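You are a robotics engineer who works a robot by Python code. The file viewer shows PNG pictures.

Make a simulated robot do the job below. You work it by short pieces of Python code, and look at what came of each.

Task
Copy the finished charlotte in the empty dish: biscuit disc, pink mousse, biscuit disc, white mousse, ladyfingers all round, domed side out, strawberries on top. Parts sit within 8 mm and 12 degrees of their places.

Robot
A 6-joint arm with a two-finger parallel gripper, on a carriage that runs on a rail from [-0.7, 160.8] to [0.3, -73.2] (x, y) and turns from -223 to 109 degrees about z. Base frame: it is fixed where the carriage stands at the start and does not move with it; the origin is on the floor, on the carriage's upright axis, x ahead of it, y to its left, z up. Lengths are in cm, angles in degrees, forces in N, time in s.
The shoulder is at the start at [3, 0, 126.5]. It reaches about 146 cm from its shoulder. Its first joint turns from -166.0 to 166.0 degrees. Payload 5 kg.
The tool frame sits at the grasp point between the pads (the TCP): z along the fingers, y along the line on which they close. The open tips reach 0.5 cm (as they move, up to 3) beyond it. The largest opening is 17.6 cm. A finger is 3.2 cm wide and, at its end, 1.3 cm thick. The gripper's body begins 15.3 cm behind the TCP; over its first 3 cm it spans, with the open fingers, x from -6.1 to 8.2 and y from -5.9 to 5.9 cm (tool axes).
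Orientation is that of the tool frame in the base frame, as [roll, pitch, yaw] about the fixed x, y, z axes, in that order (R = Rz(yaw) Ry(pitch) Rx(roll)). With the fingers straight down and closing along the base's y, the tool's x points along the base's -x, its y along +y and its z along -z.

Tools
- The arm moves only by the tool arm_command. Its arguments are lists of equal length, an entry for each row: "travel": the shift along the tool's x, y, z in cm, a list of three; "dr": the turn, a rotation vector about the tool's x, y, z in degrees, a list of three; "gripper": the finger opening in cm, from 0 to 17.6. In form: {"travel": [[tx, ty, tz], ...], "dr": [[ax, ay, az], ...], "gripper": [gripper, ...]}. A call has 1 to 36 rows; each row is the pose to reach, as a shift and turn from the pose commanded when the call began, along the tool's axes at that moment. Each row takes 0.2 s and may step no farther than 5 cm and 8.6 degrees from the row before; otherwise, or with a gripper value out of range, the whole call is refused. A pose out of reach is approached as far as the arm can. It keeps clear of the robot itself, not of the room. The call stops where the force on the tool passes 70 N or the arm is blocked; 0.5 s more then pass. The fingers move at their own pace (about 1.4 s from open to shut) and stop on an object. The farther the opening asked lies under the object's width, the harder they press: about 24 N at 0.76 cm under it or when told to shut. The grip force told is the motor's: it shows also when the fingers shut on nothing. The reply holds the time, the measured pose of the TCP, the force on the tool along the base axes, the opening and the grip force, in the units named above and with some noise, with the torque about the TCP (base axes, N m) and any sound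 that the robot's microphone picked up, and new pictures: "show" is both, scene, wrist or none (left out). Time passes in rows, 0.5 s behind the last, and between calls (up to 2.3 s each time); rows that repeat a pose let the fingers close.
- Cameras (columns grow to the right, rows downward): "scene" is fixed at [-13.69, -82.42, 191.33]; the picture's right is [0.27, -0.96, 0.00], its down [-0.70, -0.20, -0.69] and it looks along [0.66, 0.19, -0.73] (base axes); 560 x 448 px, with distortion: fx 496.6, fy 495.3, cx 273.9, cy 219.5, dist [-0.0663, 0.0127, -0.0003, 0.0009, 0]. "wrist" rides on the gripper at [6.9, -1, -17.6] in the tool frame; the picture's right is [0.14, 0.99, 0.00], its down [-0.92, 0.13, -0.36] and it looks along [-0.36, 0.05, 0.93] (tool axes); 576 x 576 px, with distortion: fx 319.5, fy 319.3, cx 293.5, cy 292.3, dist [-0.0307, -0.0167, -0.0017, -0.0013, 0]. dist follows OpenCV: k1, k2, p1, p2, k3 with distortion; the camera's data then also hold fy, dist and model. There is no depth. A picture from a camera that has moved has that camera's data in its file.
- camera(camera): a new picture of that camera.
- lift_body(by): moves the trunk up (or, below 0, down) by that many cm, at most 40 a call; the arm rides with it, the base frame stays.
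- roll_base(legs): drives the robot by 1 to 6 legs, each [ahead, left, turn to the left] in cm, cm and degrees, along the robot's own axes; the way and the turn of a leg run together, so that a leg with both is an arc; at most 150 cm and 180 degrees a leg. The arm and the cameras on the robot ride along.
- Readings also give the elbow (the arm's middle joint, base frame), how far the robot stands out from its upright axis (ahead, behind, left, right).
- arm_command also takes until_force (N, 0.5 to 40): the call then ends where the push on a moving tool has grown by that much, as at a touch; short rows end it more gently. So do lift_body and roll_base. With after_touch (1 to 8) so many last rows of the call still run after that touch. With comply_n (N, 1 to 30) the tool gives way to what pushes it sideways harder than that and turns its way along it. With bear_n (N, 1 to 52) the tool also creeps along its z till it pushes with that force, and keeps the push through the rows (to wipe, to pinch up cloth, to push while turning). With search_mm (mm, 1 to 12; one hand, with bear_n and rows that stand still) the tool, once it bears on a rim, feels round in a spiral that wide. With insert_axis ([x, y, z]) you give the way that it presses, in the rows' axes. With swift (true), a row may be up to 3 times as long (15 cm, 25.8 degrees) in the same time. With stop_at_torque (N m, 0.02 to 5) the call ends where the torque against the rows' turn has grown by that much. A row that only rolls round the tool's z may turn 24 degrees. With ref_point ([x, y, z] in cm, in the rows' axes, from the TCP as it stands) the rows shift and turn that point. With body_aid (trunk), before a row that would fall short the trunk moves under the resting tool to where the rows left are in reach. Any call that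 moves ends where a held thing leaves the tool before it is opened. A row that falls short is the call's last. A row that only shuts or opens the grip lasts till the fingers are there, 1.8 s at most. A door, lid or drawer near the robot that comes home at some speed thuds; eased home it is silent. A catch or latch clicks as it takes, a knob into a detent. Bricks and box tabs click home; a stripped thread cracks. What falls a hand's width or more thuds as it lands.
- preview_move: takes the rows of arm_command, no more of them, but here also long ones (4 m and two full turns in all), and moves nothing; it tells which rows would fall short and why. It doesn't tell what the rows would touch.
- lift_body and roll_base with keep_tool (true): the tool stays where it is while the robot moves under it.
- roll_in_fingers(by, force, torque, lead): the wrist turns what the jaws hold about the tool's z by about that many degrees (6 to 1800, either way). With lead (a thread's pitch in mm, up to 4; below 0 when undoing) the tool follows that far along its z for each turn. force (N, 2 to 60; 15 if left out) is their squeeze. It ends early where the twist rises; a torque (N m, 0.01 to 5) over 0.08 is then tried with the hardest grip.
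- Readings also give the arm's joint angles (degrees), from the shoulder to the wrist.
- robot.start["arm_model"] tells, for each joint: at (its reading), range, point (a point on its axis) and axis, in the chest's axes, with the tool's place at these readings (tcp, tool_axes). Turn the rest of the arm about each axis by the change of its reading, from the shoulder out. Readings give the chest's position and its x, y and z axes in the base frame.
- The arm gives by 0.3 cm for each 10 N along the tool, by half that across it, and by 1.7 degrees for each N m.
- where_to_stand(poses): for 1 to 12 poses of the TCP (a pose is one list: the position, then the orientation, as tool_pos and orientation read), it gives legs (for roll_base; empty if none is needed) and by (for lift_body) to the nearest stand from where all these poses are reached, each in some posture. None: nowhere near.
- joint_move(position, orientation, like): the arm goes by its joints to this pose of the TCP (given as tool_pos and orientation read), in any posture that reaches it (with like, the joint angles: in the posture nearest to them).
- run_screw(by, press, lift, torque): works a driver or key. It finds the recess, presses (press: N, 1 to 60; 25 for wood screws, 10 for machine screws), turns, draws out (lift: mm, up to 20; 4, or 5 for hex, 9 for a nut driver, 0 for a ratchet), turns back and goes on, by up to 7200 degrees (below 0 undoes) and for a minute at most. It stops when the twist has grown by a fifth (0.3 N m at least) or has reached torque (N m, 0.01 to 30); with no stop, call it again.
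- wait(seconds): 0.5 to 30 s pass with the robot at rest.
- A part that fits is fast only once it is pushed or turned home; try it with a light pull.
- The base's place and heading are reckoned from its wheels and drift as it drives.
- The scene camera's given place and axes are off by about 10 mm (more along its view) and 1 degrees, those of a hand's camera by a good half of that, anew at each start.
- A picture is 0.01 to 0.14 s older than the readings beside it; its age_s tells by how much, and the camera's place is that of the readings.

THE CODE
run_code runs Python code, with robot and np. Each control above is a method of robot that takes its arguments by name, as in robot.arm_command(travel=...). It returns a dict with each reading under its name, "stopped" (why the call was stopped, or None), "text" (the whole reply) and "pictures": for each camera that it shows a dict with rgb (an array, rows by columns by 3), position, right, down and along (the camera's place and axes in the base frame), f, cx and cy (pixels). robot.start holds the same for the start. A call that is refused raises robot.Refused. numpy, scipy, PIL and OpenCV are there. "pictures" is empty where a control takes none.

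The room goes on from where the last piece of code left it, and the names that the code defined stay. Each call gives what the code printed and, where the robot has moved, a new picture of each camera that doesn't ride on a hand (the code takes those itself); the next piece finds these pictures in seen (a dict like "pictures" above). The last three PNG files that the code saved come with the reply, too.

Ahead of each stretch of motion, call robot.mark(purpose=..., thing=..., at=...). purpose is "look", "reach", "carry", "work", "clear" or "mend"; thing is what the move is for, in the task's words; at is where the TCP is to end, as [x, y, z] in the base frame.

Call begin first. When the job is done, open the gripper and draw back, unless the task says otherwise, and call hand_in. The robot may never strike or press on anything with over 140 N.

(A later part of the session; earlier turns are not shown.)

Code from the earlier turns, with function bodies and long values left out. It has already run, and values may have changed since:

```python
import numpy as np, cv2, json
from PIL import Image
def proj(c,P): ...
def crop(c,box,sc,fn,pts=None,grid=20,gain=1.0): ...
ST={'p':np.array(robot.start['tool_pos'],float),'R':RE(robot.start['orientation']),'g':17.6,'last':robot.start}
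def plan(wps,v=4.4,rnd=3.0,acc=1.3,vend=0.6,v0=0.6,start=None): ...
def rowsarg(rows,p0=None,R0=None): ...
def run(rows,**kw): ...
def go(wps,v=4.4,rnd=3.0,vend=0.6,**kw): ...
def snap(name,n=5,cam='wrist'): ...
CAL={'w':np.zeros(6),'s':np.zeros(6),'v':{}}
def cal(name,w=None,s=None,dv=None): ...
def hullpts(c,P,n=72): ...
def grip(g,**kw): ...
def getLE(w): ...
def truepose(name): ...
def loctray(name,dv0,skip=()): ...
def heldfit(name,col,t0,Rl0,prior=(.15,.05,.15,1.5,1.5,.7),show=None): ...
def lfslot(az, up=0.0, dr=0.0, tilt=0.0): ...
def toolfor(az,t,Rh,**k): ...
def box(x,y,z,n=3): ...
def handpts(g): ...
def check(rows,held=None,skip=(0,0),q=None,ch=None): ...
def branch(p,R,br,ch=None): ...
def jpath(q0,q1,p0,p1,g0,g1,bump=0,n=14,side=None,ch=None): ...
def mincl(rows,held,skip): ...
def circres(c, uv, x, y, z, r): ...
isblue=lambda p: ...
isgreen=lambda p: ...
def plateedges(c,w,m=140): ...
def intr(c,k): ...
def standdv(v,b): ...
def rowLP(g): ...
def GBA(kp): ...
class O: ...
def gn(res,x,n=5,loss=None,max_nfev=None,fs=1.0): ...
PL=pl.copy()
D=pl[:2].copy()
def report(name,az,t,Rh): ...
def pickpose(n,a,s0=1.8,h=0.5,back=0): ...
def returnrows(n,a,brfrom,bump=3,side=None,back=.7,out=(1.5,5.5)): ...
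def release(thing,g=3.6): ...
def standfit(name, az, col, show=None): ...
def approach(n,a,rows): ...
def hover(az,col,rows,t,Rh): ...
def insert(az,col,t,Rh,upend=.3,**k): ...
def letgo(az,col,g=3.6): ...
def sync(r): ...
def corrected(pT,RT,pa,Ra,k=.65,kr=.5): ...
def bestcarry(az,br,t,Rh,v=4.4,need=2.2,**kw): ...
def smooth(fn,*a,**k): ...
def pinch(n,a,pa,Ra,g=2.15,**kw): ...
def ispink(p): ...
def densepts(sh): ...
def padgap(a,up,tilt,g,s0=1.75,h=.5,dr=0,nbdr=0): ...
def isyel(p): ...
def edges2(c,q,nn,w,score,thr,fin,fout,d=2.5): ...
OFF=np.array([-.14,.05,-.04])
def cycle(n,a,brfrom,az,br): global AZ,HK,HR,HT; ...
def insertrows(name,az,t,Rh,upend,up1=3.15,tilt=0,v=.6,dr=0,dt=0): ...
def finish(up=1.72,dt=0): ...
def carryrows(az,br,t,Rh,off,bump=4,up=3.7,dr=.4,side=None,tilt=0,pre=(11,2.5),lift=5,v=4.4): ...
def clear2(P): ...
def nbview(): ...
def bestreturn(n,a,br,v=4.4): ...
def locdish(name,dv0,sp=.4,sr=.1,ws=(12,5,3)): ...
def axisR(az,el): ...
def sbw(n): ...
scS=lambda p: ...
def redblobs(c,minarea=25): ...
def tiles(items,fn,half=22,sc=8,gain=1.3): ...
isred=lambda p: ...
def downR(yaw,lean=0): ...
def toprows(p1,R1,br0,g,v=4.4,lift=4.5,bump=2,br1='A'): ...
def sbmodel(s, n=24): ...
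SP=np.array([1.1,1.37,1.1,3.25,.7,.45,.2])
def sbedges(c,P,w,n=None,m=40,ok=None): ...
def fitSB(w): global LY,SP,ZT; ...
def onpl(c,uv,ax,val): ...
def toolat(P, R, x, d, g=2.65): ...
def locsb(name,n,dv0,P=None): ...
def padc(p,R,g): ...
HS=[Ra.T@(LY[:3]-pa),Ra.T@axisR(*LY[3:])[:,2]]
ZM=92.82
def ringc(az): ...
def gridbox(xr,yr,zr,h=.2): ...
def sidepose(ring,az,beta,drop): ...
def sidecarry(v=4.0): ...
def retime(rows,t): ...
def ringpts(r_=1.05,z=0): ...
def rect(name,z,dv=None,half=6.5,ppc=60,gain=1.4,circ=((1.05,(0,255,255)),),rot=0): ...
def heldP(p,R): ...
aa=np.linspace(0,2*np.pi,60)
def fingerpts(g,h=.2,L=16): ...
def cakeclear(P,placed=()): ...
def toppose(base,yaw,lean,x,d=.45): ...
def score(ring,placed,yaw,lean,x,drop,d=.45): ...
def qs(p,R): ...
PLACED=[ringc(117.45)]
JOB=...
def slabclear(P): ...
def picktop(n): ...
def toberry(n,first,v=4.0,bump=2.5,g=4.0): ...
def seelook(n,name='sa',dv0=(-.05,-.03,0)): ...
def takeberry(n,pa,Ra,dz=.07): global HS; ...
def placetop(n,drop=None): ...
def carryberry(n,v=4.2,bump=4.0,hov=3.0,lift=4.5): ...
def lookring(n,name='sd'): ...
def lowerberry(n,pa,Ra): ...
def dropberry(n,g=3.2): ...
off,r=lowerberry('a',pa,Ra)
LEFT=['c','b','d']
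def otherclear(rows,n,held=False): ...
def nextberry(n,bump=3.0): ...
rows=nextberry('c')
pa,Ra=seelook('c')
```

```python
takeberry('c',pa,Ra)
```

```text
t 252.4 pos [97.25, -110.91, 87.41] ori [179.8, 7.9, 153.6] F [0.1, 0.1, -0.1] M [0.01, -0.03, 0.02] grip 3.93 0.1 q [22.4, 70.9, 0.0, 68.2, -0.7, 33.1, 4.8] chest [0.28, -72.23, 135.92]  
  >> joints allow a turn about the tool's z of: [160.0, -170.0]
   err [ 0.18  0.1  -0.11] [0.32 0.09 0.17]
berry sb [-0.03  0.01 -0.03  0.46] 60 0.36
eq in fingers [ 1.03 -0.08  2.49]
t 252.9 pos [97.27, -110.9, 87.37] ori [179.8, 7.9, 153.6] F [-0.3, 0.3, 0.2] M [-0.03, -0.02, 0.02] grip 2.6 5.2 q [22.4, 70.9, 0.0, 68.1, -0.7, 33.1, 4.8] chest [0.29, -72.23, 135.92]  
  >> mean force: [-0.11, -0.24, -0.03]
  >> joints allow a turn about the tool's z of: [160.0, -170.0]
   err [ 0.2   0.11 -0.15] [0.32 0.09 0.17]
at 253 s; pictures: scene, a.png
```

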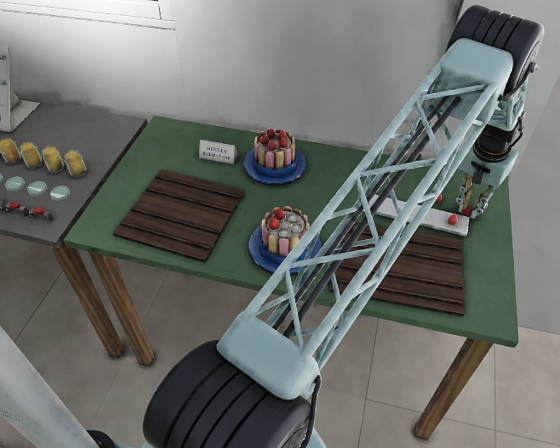

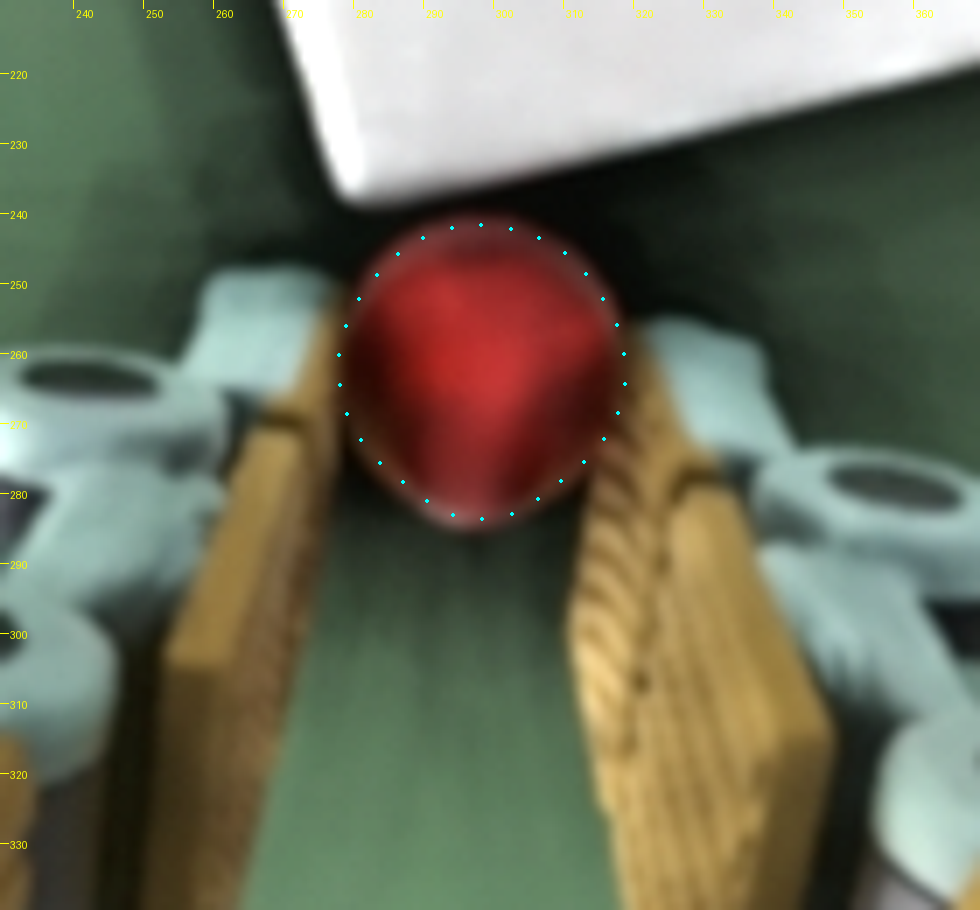

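```python
rows=carryberry('c',v=4.4,lift=6.0,bump=3.0);oc=otherclear(rows,'c',True);print(oc);assert oc[0]>1.5
robot.mark(purpose='carry',thing='strawberry',at=(placetop('c')[0]-OFF).tolist())
r=run(rows);LEFT.remove('c');pa,Ra=lookring('c')
```

```text
rows 17 margin 30.0 dqmax [3. 3. 5. 2. 2. 4.] end [ -9.  47. 117. -26.  11.  61.] {'cake': (0.7, 16), 'straw': (3.1, 3)}
every row is in reach min q5 10.6
least clearance 1.2
(np.float64(3.9), 'd', 3)
t 256.9 pos [74.48, -63.49, 99.97] ori [179.9, 7.9, 153.6] F [-0.2, -0.4, 0.4] M [0.02, 0.01, 0.04] grip 2.6 6.7 q [-8.9, 47.1, 0.0, 117.0, -25.8, 10.5, 60.7] chest [0.31, -72.23, 135.92]  
  >> joints allow a turn about the tool's z of: [110.0, -230.0]
   err [ 0.01  0.06 -0.05] [0.13 0.05 0.16]
dish sd [-0.09  0.04  0.01  0.    0.    0.  ] 104 0.14
true-cmd [-0.03  0.   -0.06]
at 257 s; pictures: scene, a.png, b.png
```

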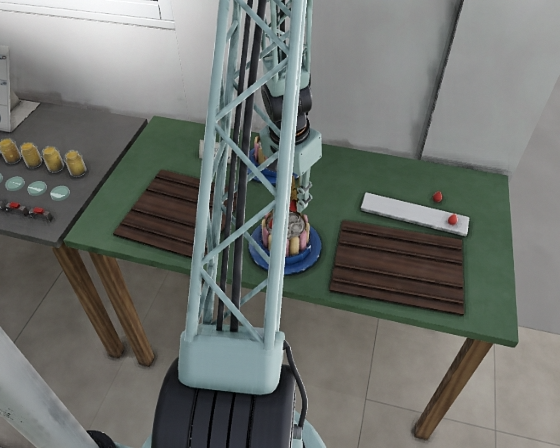

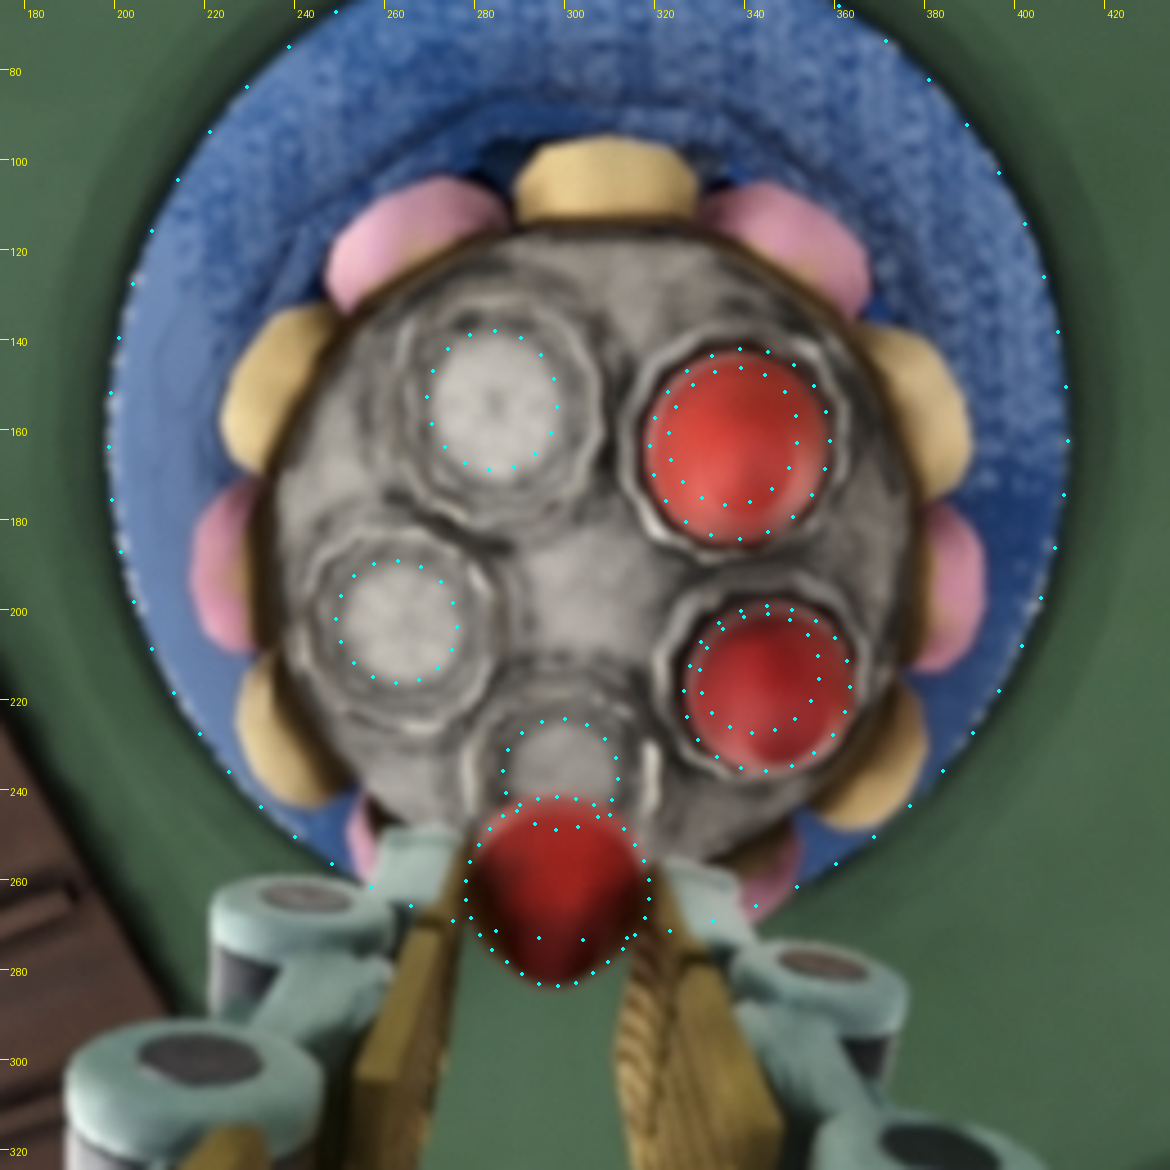

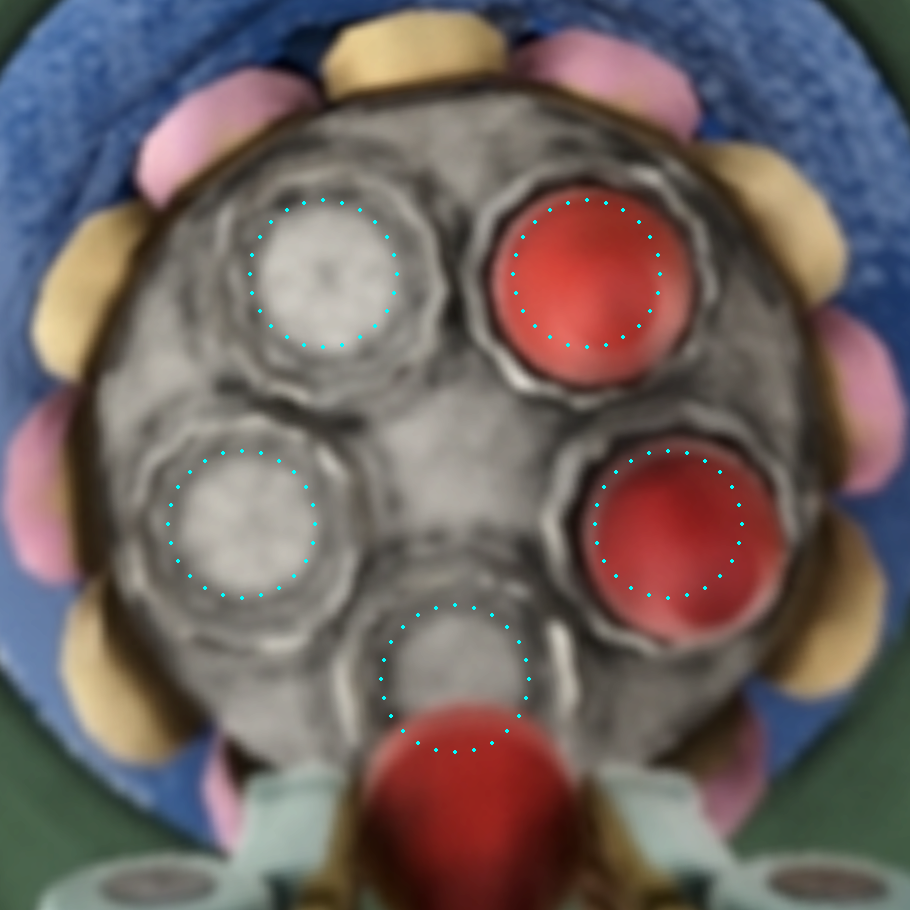

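```python
off,r=lowerberry('c',pa,Ra)
if np.hypot(*off[:2])<.22 and off[2]<1.15: dropberry('c')
```

```text
{'lf': 0.42, 'ring': 0.69, 'n1': 0.42}
t 258.6 pos [74.36, -63.46, 97.02] ori [179.9, 7.7, 153.6] F [-1.1, 0.6, -0.1] M [-0.01, -0.05, 0.02] grip 2.6 6.2 q [-8.9, 49.7, 0.0, 116.8, -31.5, 8.4, 66.5] chest [0.28, -72.24, 135.92]  
  >> joints allow a turn about the tool's z of: [110.0, -240.0]
   err [-0.03  0.05 -0.02] [0.29 0.28 0.24]
dish se [-0.09 -0.12  0.09  0.    0.    0.  ] 101 0.15
base - seat [-0.05 -0.02  0.77] tilt 0.1
t 259.1 pos [74.51, -63.48, 97.16] ori [179.8, 7.7, 153.5] F [-0.3, -0.1, 0.0] M [-0.02, 0.0, -0.02] grip 3.23 0.0 q [-8.8, 49.6, 0.0, 116.8, -31.5, 8.4, 66.4] chest [0.3, -72.23, 135.92]  
  >> mean force: [0.08, 0.25, -0.04]
  >> joints allow a turn about the tool's z of: [110.0, -240.0]
   err [0.12 0.03 0.12] [0.37 0.24 0.16]
dish sf [-0.13 -0.01 -0.02  0.    0.    0.  ] 101 0.11
at 259 s; pictures: scene, a.png
```

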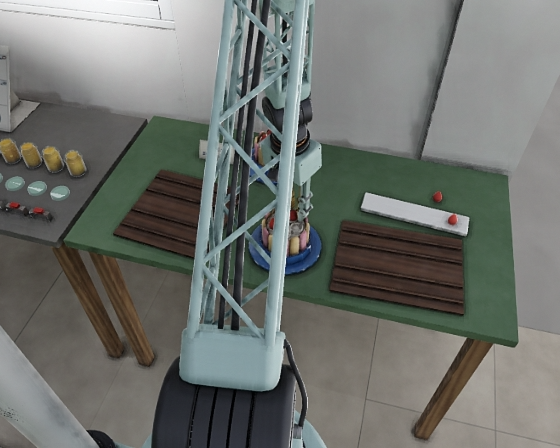

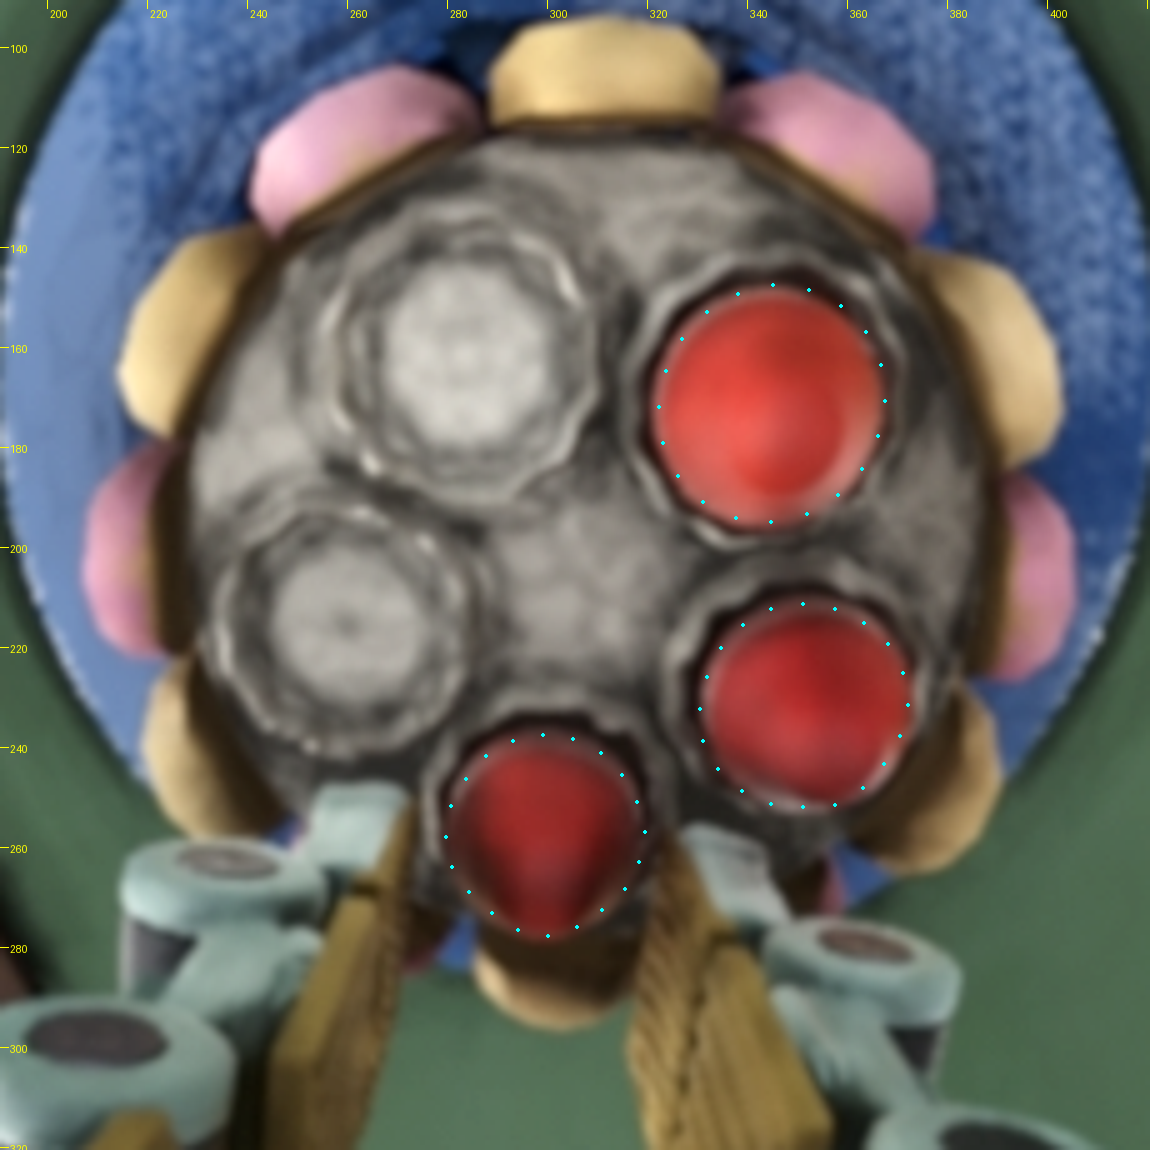

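```python
JOB['b']=dict(ring=261.45,yaw=-98.55,pyaw=-62,lean=-15,x=1.0,drop=.65)
print(qs(*picktop('b')),qs(*toppose(ringc(261.45)+[0,0,.65],-98.55,-15,1.0)))
rows=nextberry('b');assert otherclear(rows,'b')[0]>1.5
robot.mark(purpose='clear',thing='strawberry',at=rows[1][0].tolist())
robot.mark(purpose='reach',thing='strawberry',at=(picktop('b')[0]-OFF).tolist())
r=run(rows);pa,Ra=seelook('b')
```

```text
[13, 71, 69, -22, 32, 66] [-13, 51, 114, -35, 25, 145]
rows 16 margin 30.0 dqmax [2. 3. 5. 5. 2. 5.] end [ 13.  69.  70. -21.  33.  66.] {'cake': (1.8, 2), 'table': (2.1, 15), 'straw': (-2.6, 15)}
every row is in reach min q5 9.2
[0.81, 3.81, 4.38, 5.35, 8.26, 11.87, 15.72] (np.float64(5.6), 'd', 15)
t 262.8 pos [101.43, -102.09, 89.48] ori [179.9, 14.6, 118.2] F [1.0, 0.2, 0.5] M [-0.03, 0.02, 0.02] grip 3.94 0.1 q [13.6, 69.6, 0.0, 69.4, -20.2, 32.6, 64.6] chest [0.29, -72.23, 135.92]  
  >> joints allow a turn about the tool's z of: [100.0, -230.0]
   err [ 0.2   0.13 -0.29] [0.4  0.1  0.23]
berry sa [-0.14 -0.08 -0.01  0.18] 60 0.35
true-cmd [ 0.11  0.04 -0.18]
at 263 s; pictures: scene, a.png
```

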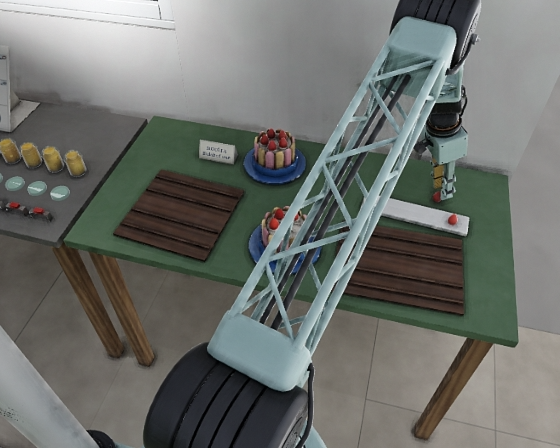

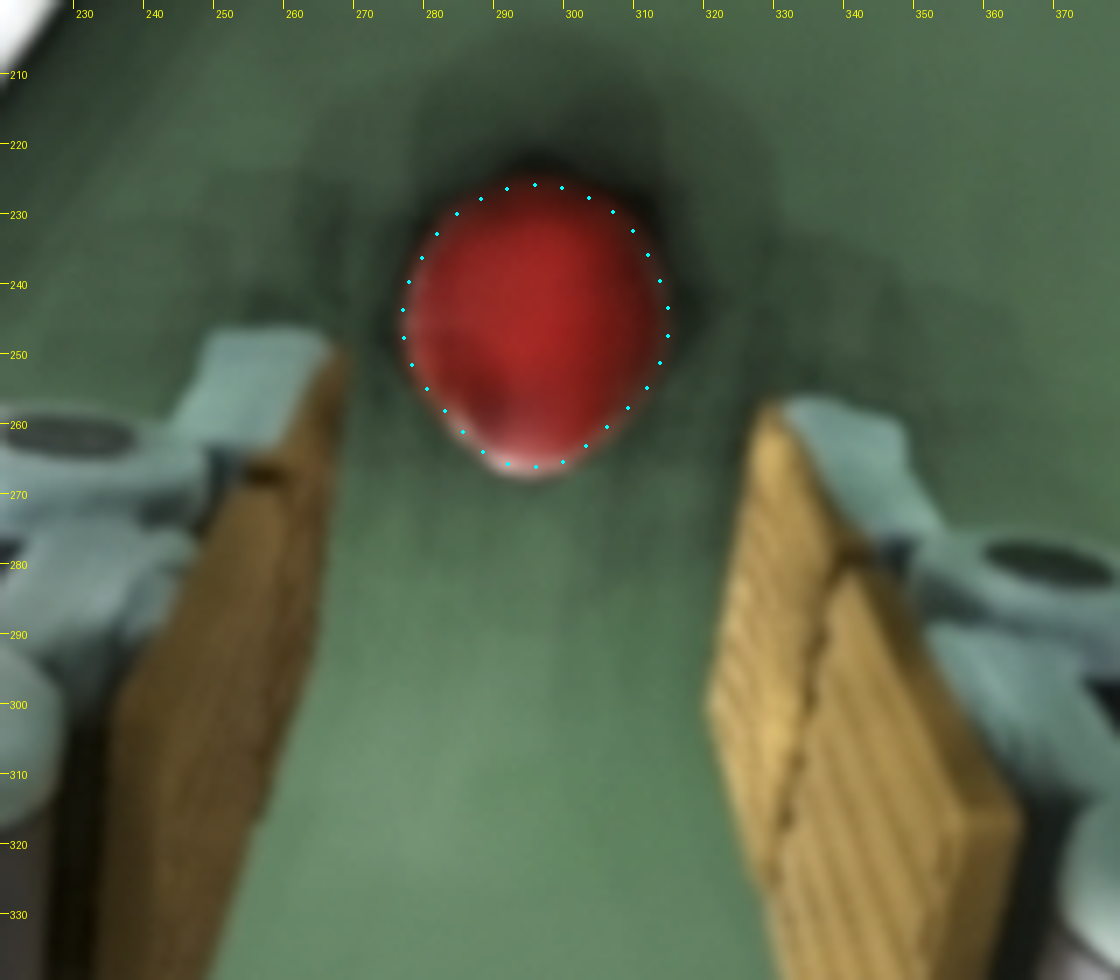

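```python
takeberry('b',pa,Ra)
```

```text
t 264.4 pos [101.1, -102.02, 87.53] ori [-180.0, 15.1, 118.2] F [-0.3, 0.9, -0.2] M [-0.04, -0.04, 0.03] grip 3.79 0.1 q [13.5, 71.0, 0.0, 69.3, -21.9, 31.4, 66.3] chest [0.29, -72.23, 135.92]  
  >> joints allow a turn about the tool's z of: [100.0, -240.0]
   err [ 0.06  0.19 -0.11] [ 0.15 -0.07  0.31]
berry sb [-0.09 -0.04 -0.03  0.24] 57 0.25
eq in fingers [ 1.05 -0.08  2.43]
t 265.7 pos [101.11, -102.03, 87.55] ori [-180.0, 15.1, 118.2] F [0.5, -0.2, 0.2] M [0.0, -0.03, 0.02] grip 2.61 6.7 q [13.5, 71.0, 0.0, 69.3, -21.9, 31.5, 66.3] chest [0.3, -72.23, 135.92]  
  >> mean force: [0.08, -0.11, 0.01]
  >> joints allow a turn about the tool's z of: [100.0, -240.0]
   err [ 0.07  0.18 -0.09] [ 0.15 -0.07  0.31]
at 266 s; pictures: scene, a.png
```

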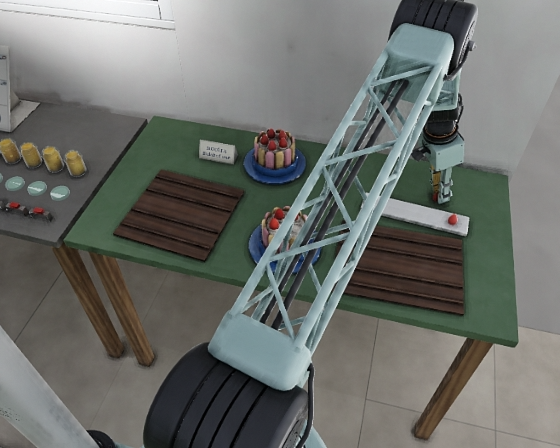

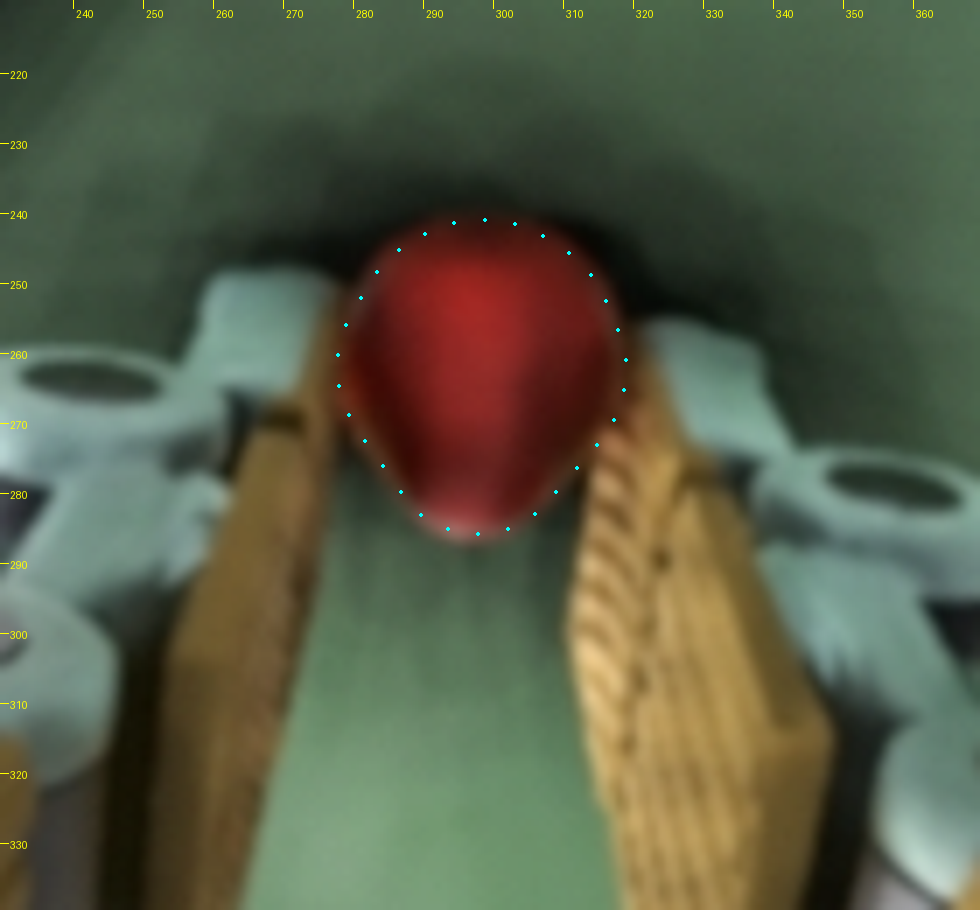

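```python
rows=carryberry('b',v=4.4,lift=5.0,bump=3.5);oc=otherclear(rows,'b',True);print(oc);assert oc[0]>1.5
robot.mark(purpose='carry',thing='strawberry',at=(placetop('b')[0]-OFF).tolist())
r=run(rows);LEFT.remove('b');pa,Ra=lookring('b')
```

```text
rows 15 margin 30.4 dqmax [3. 3. 5. 1. 1. 7.] end [-13.  48. 114. -33.  27. 142.] {'cake': (0.5, 14), 'straw': (3.2, 3)}
every row is in reach min q5 26.6
least clearance 1.2
(np.float64(5.9), 'd', 0)
t 269.2 pos [70.31, -65.51, 99.86] ori [-179.9, 15.0, 81.8] F [0.0, 1.1, 0.3] M [-0.03, -0.02, -0.01] grip 2.61 6.6 q [-12.4, 48.5, 0.0, 114.3, -33.0, 26.4, 141.8] chest [0.29, -72.23, 135.92]  
  >> joints allow a turn about the tool's z of: [30.0, -310.0]
   err [ 0.08  0.09 -0.06] [0.01 0.1  0.32]
dish sd [ 0.01 -0.12  0.05  0.    0.    0.  ] 98 0.11
true-cmd [-0.12 -0.17 -0.04]
at 269 s; pictures: scene, a.png, b.png
```

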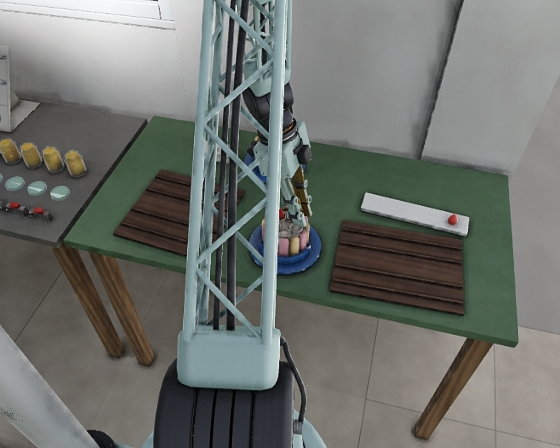

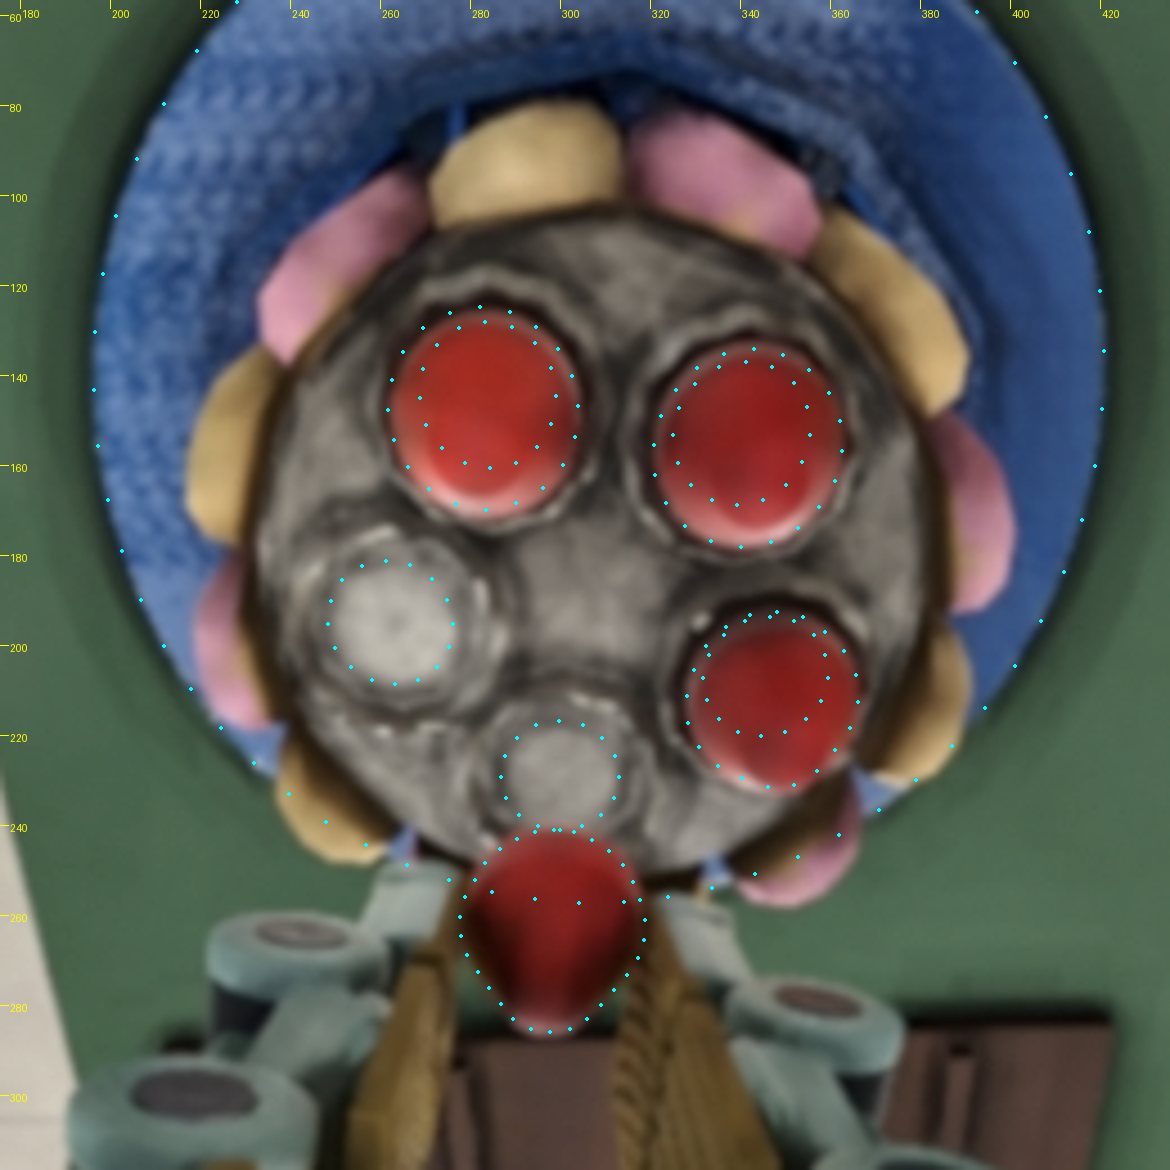

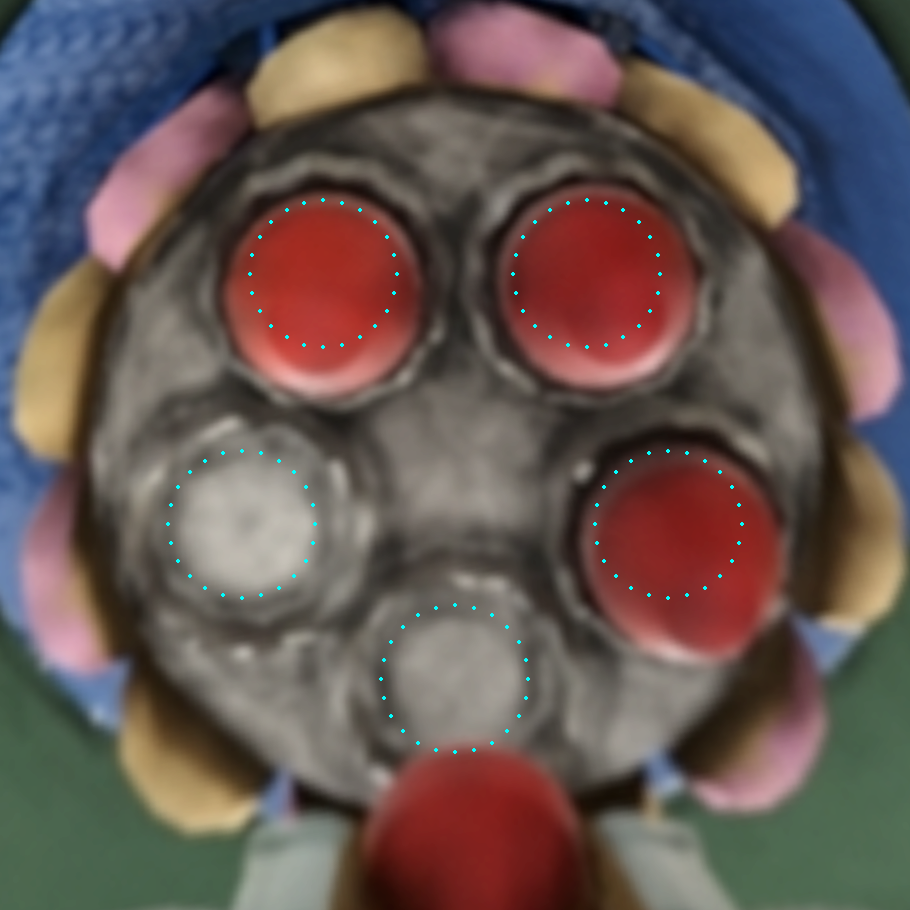

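```python
off,r=lowerberry('b',pa,Ra)
if np.hypot(*off[:2])<.22 and off[2]<1.15: dropberry('b')
```

```text
{'lf': 0.36, 'ring': 0.43, 'n2': 0.44}
t 270.9 pos [70.1, -65.41, 96.97] ori [-179.8, 14.9, 81.8] F [-0.2, 0.1, -0.4] M [-0.01, 0.0, -0.02] grip 2.61 6.4 q [-12.4, 51.0, 0.0, 113.9, -35.1, 24.6, 144.2] chest [0.29, -72.23, 135.92]  
  >> joints allow a turn about the tool's z of: [30.0, -310.0]
   err [-0.12  0.02  0.05] [0.18 0.2  0.39]
dish se [-0.16  0.01  0.03  0.    0.    0.  ] 97 0.14
base - seat [-0.05 -0.06  0.71] tilt 0.3
t 271.4 pos [70.12, -65.4, 96.95] ori [-179.8, 14.9, 81.8] F [-0.6, 0.3, 0.2] M [-0.01, -0.01, 0.02] grip 3.24 0.1 q [-12.4, 51.0, 0.0, 113.9, -35.1, 24.6, 144.2] chest [0.3, -72.23, 135.92]  
  >> mean force: [0.24, 0.47, -0.36]
  >> joints allow a turn about the tool's z of: [30.0, -310.0]
   err [-0.1   0.03  0.03] [0.18 0.2  0.39]
dish sf [-0.16  0.01  0.04  0.    0.    0.  ] 97 0.11
at 271 s; pictures: scene, a.png
```

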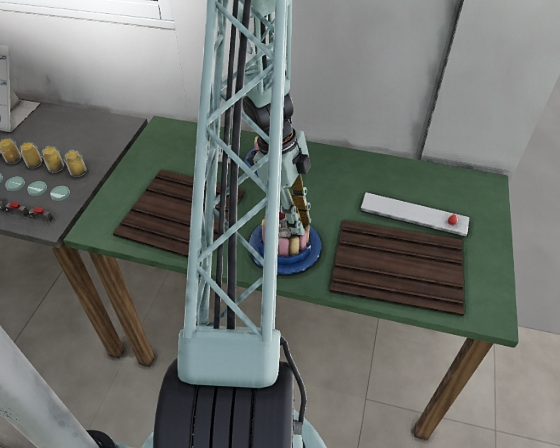

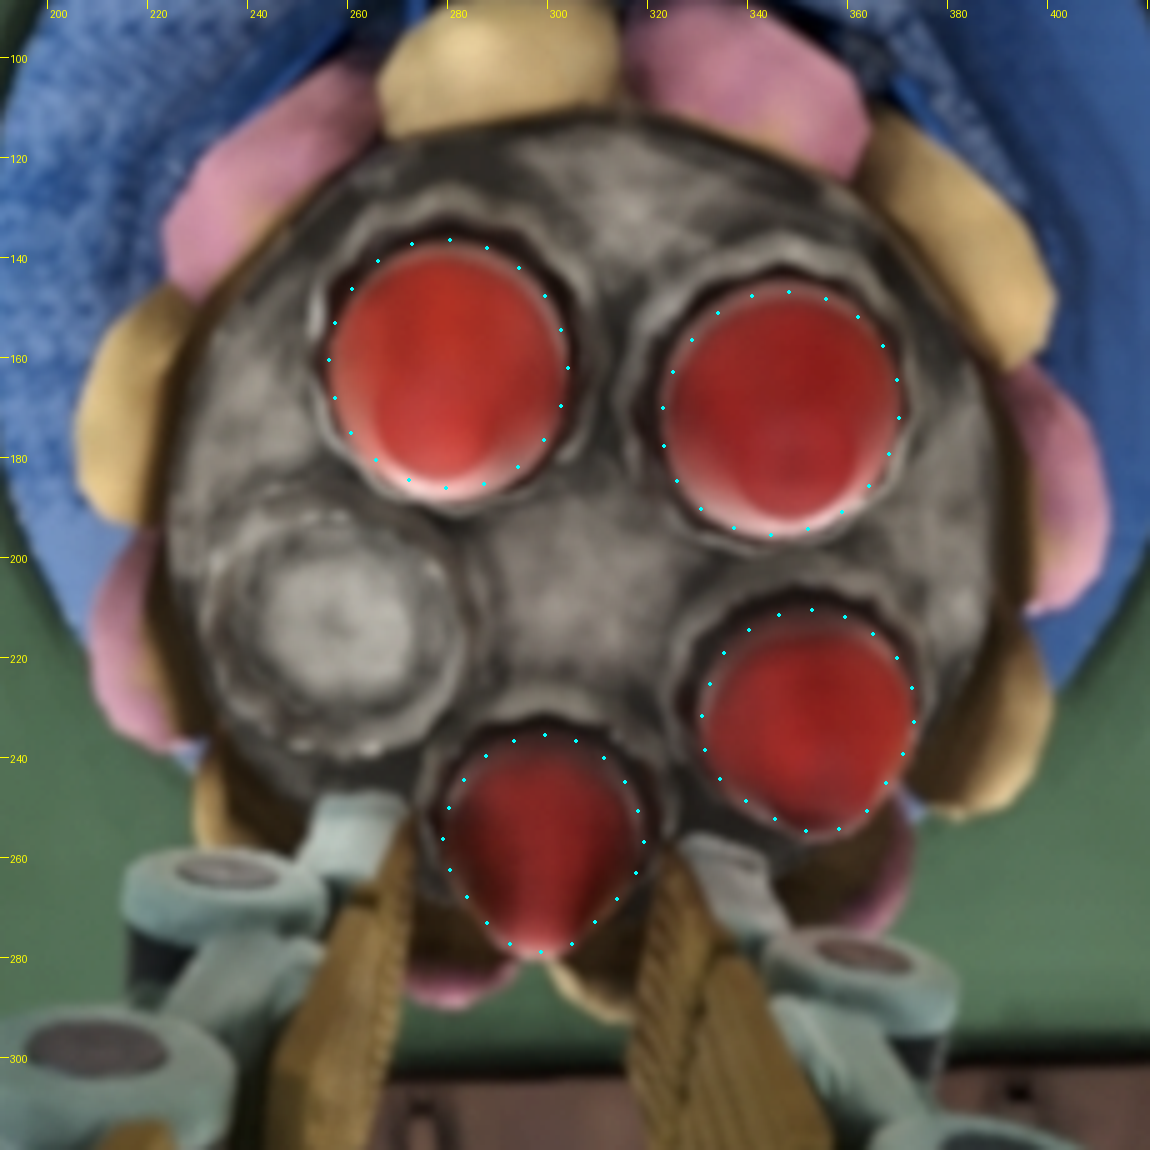

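```python
JOB['d']['pyaw']=-35;print(qs(*picktop('d')))
rows=nextberry('d')
robot.mark(purpose='clear',thing='strawberry',at=rows[1][0].tolist())
robot.mark(purpose='reach',thing='strawberry',at=(picktop('d')[0]-OFF).tolist())
r=run(rows);pa,Ra=seelook('d')
```

```text
[22, 75, 57, 4, 63, 11]
rows 15 margin 28.5 dqmax [ 3.  3.  6.  3.  4. 12.] end [22. 73. 57.  4. 64. 11.] {'cake': (1.8, 2), 'table': (3.4, 14), 'tray': (2.5, 14), 'straw': (-1.3, 14)}
every row is in reach min q5 25.5
[0.67, 3.77, 4.19, 5.83, 9.06, 12.81, 16.74] (9,)
t 275.1 pos [91.04, -105.96, 90.85] ori [-180.0, -15.1, 145.3] F [0.5, -0.1, 0.1] M [0.01, -0.02, -0.01] grip 3.89 0.0 q [22.3, 73.6, 0.0, 56.7, 3.6, 64.4, 10.5] chest [0.3, -72.23, 135.92]  
  >> joints allow a turn about the tool's z of: [160.0, -180.0]
   err [ 0.13  0.08 -0.23] [0.06 0.08 0.3 ]
berry sa [-0.03 -0.08  0.01 -0.43] 60 0.09
true-cmd [ 0.12  0.1  -0.29]
at 275 s; pictures: scene, a.png
```

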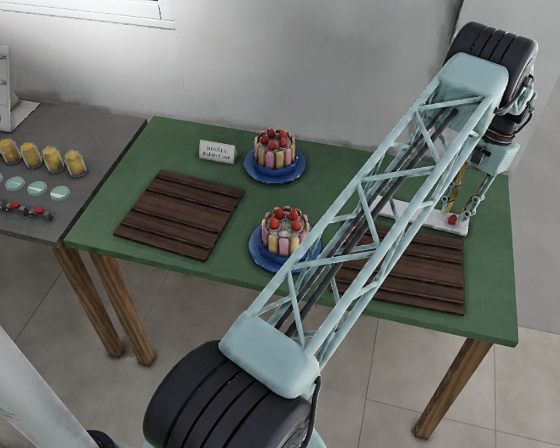

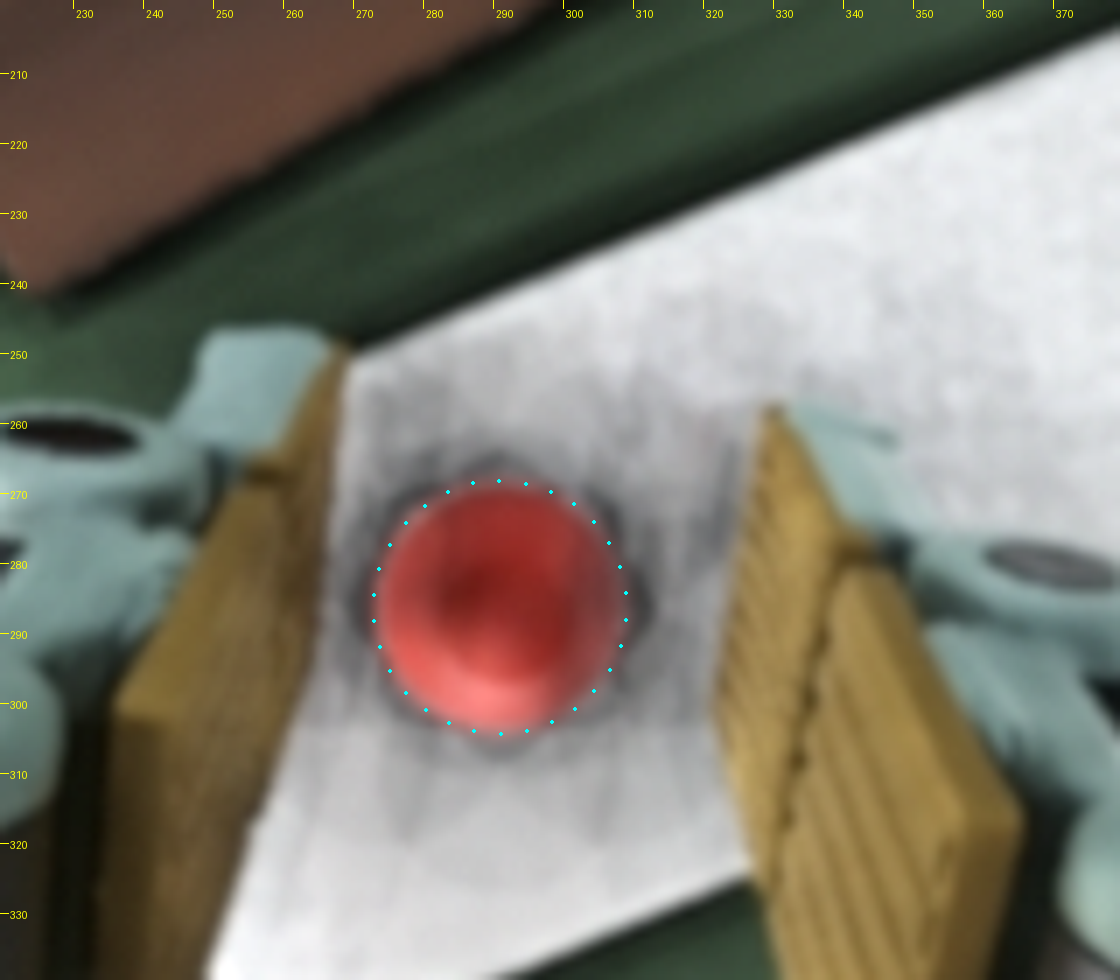

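```python
takeberry('d',pa,Ra,dz=0.0)
```

```text
t 276.3 pos [90.86, -105.96, 88.76] ori [-180.0, -15.1, 145.3] F [0.2, 0.1, -0.4] M [-0.04, 0.0, 0.0] grip 3.89 0.0 q [22.4, 75.0, 0.0, 56.1, 3.6, 63.6, 10.5] chest [0.3, -72.23, 135.92]  
  >> joints allow a turn about the tool's z of: [160.0, -180.0]
   err [ 0.15  0.12 -0.21] [0.07 0.1  0.45]
berry sb [-0.01  0.08  0.03 -0.4 ] 55 0.11
eq in fingers [-0.85 -0.1   2.36]
t 277.4 pos [90.86, -105.97, 88.77] ori [-180.0, -15.1, 145.3] F [-0.5, -0.2, 0.0] M [0.03, 0.02, 0.02] grip 2.56 6.5 q [22.4, 75.0, 0.0, 56.2, 3.6, 63.6, 10.5] chest [0.3, -72.23, 135.92]  
  >> mean force: [-0.01, 0.02, 0.35]
  >> joints allow a turn about the tool's z of: [160.0, -180.0]
   err [ 0.15  0.11 -0.2 ] [0.07 0.1  0.45]
at 277 s; pictures: scene, a.png
```

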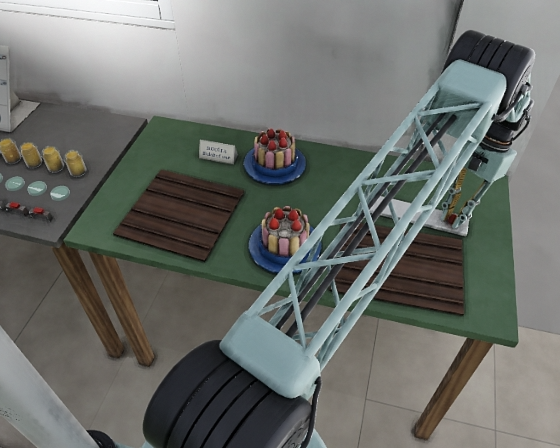

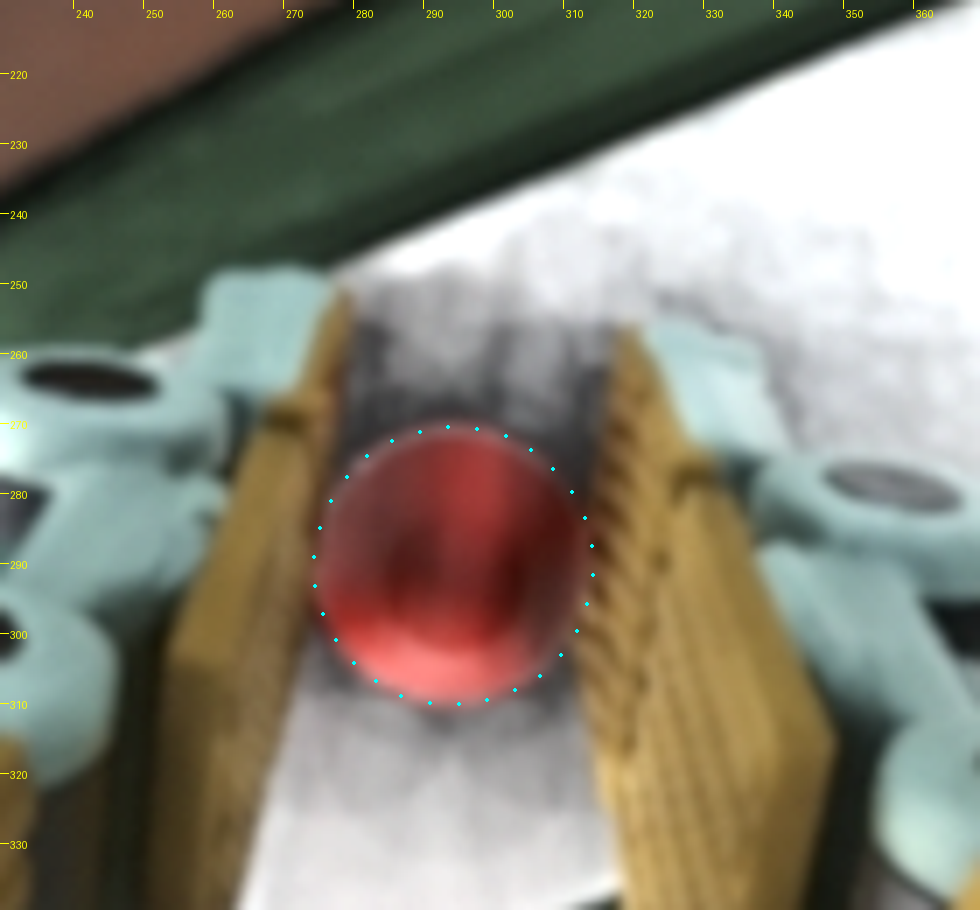

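```python
JOB['d']['drop']=.8;pT,RT=placetop('d');print(cakeclear(fingerpts(3.15,.16,5)@RT.T+pT,PLACED))
rows=carryberry('d',v=4.4,lift=4.0,bump=4.0,hov=3.3)
robot.mark(purpose='carry',thing='strawberry',at=(placetop('d')[0]-OFF).tolist())
r=run(rows);LEFT.remove('d');pa,Ra=lookring('d')
```

```text
{'lf': 0.44, 'ring': 0.46, 'n0': 0.28, 'n3': 0.28}
rows 16 margin 37.8 dqmax [3. 3. 6. 0. 2. 1.] end [ -9.  50. 109.  -0.  36.  -0.] {'cake': (0.7, 15), 'straw': (3.6, 3)}
every row is in reach min q5 36.2
least clearance 1.2
t 281.2 pos [67.36, -62.26, 100.12] ori [179.8, -14.9, -170.3] F [-0.3, 0.4, 0.3] M [0.0, 0.06, 0.0] grip 2.56 7.0 q [-8.7, 49.7, 0.0, 109.3, -0.1, 35.9, -0.8] chest [0.29, -72.24, 135.92]  
  >> joints allow a turn about the tool's z of: [170.0, -170.0]
   err [-0.14 -0.03 -0.02] [ 0.21 -0.07  0.2 ]
dish sd [ 0.07 -0.15  0.06  0.    0.    0.  ] 67 0.16
true-cmd [-0.07  0.05 -0.08]
at 281 s; pictures: scene, a.png, b.png
```

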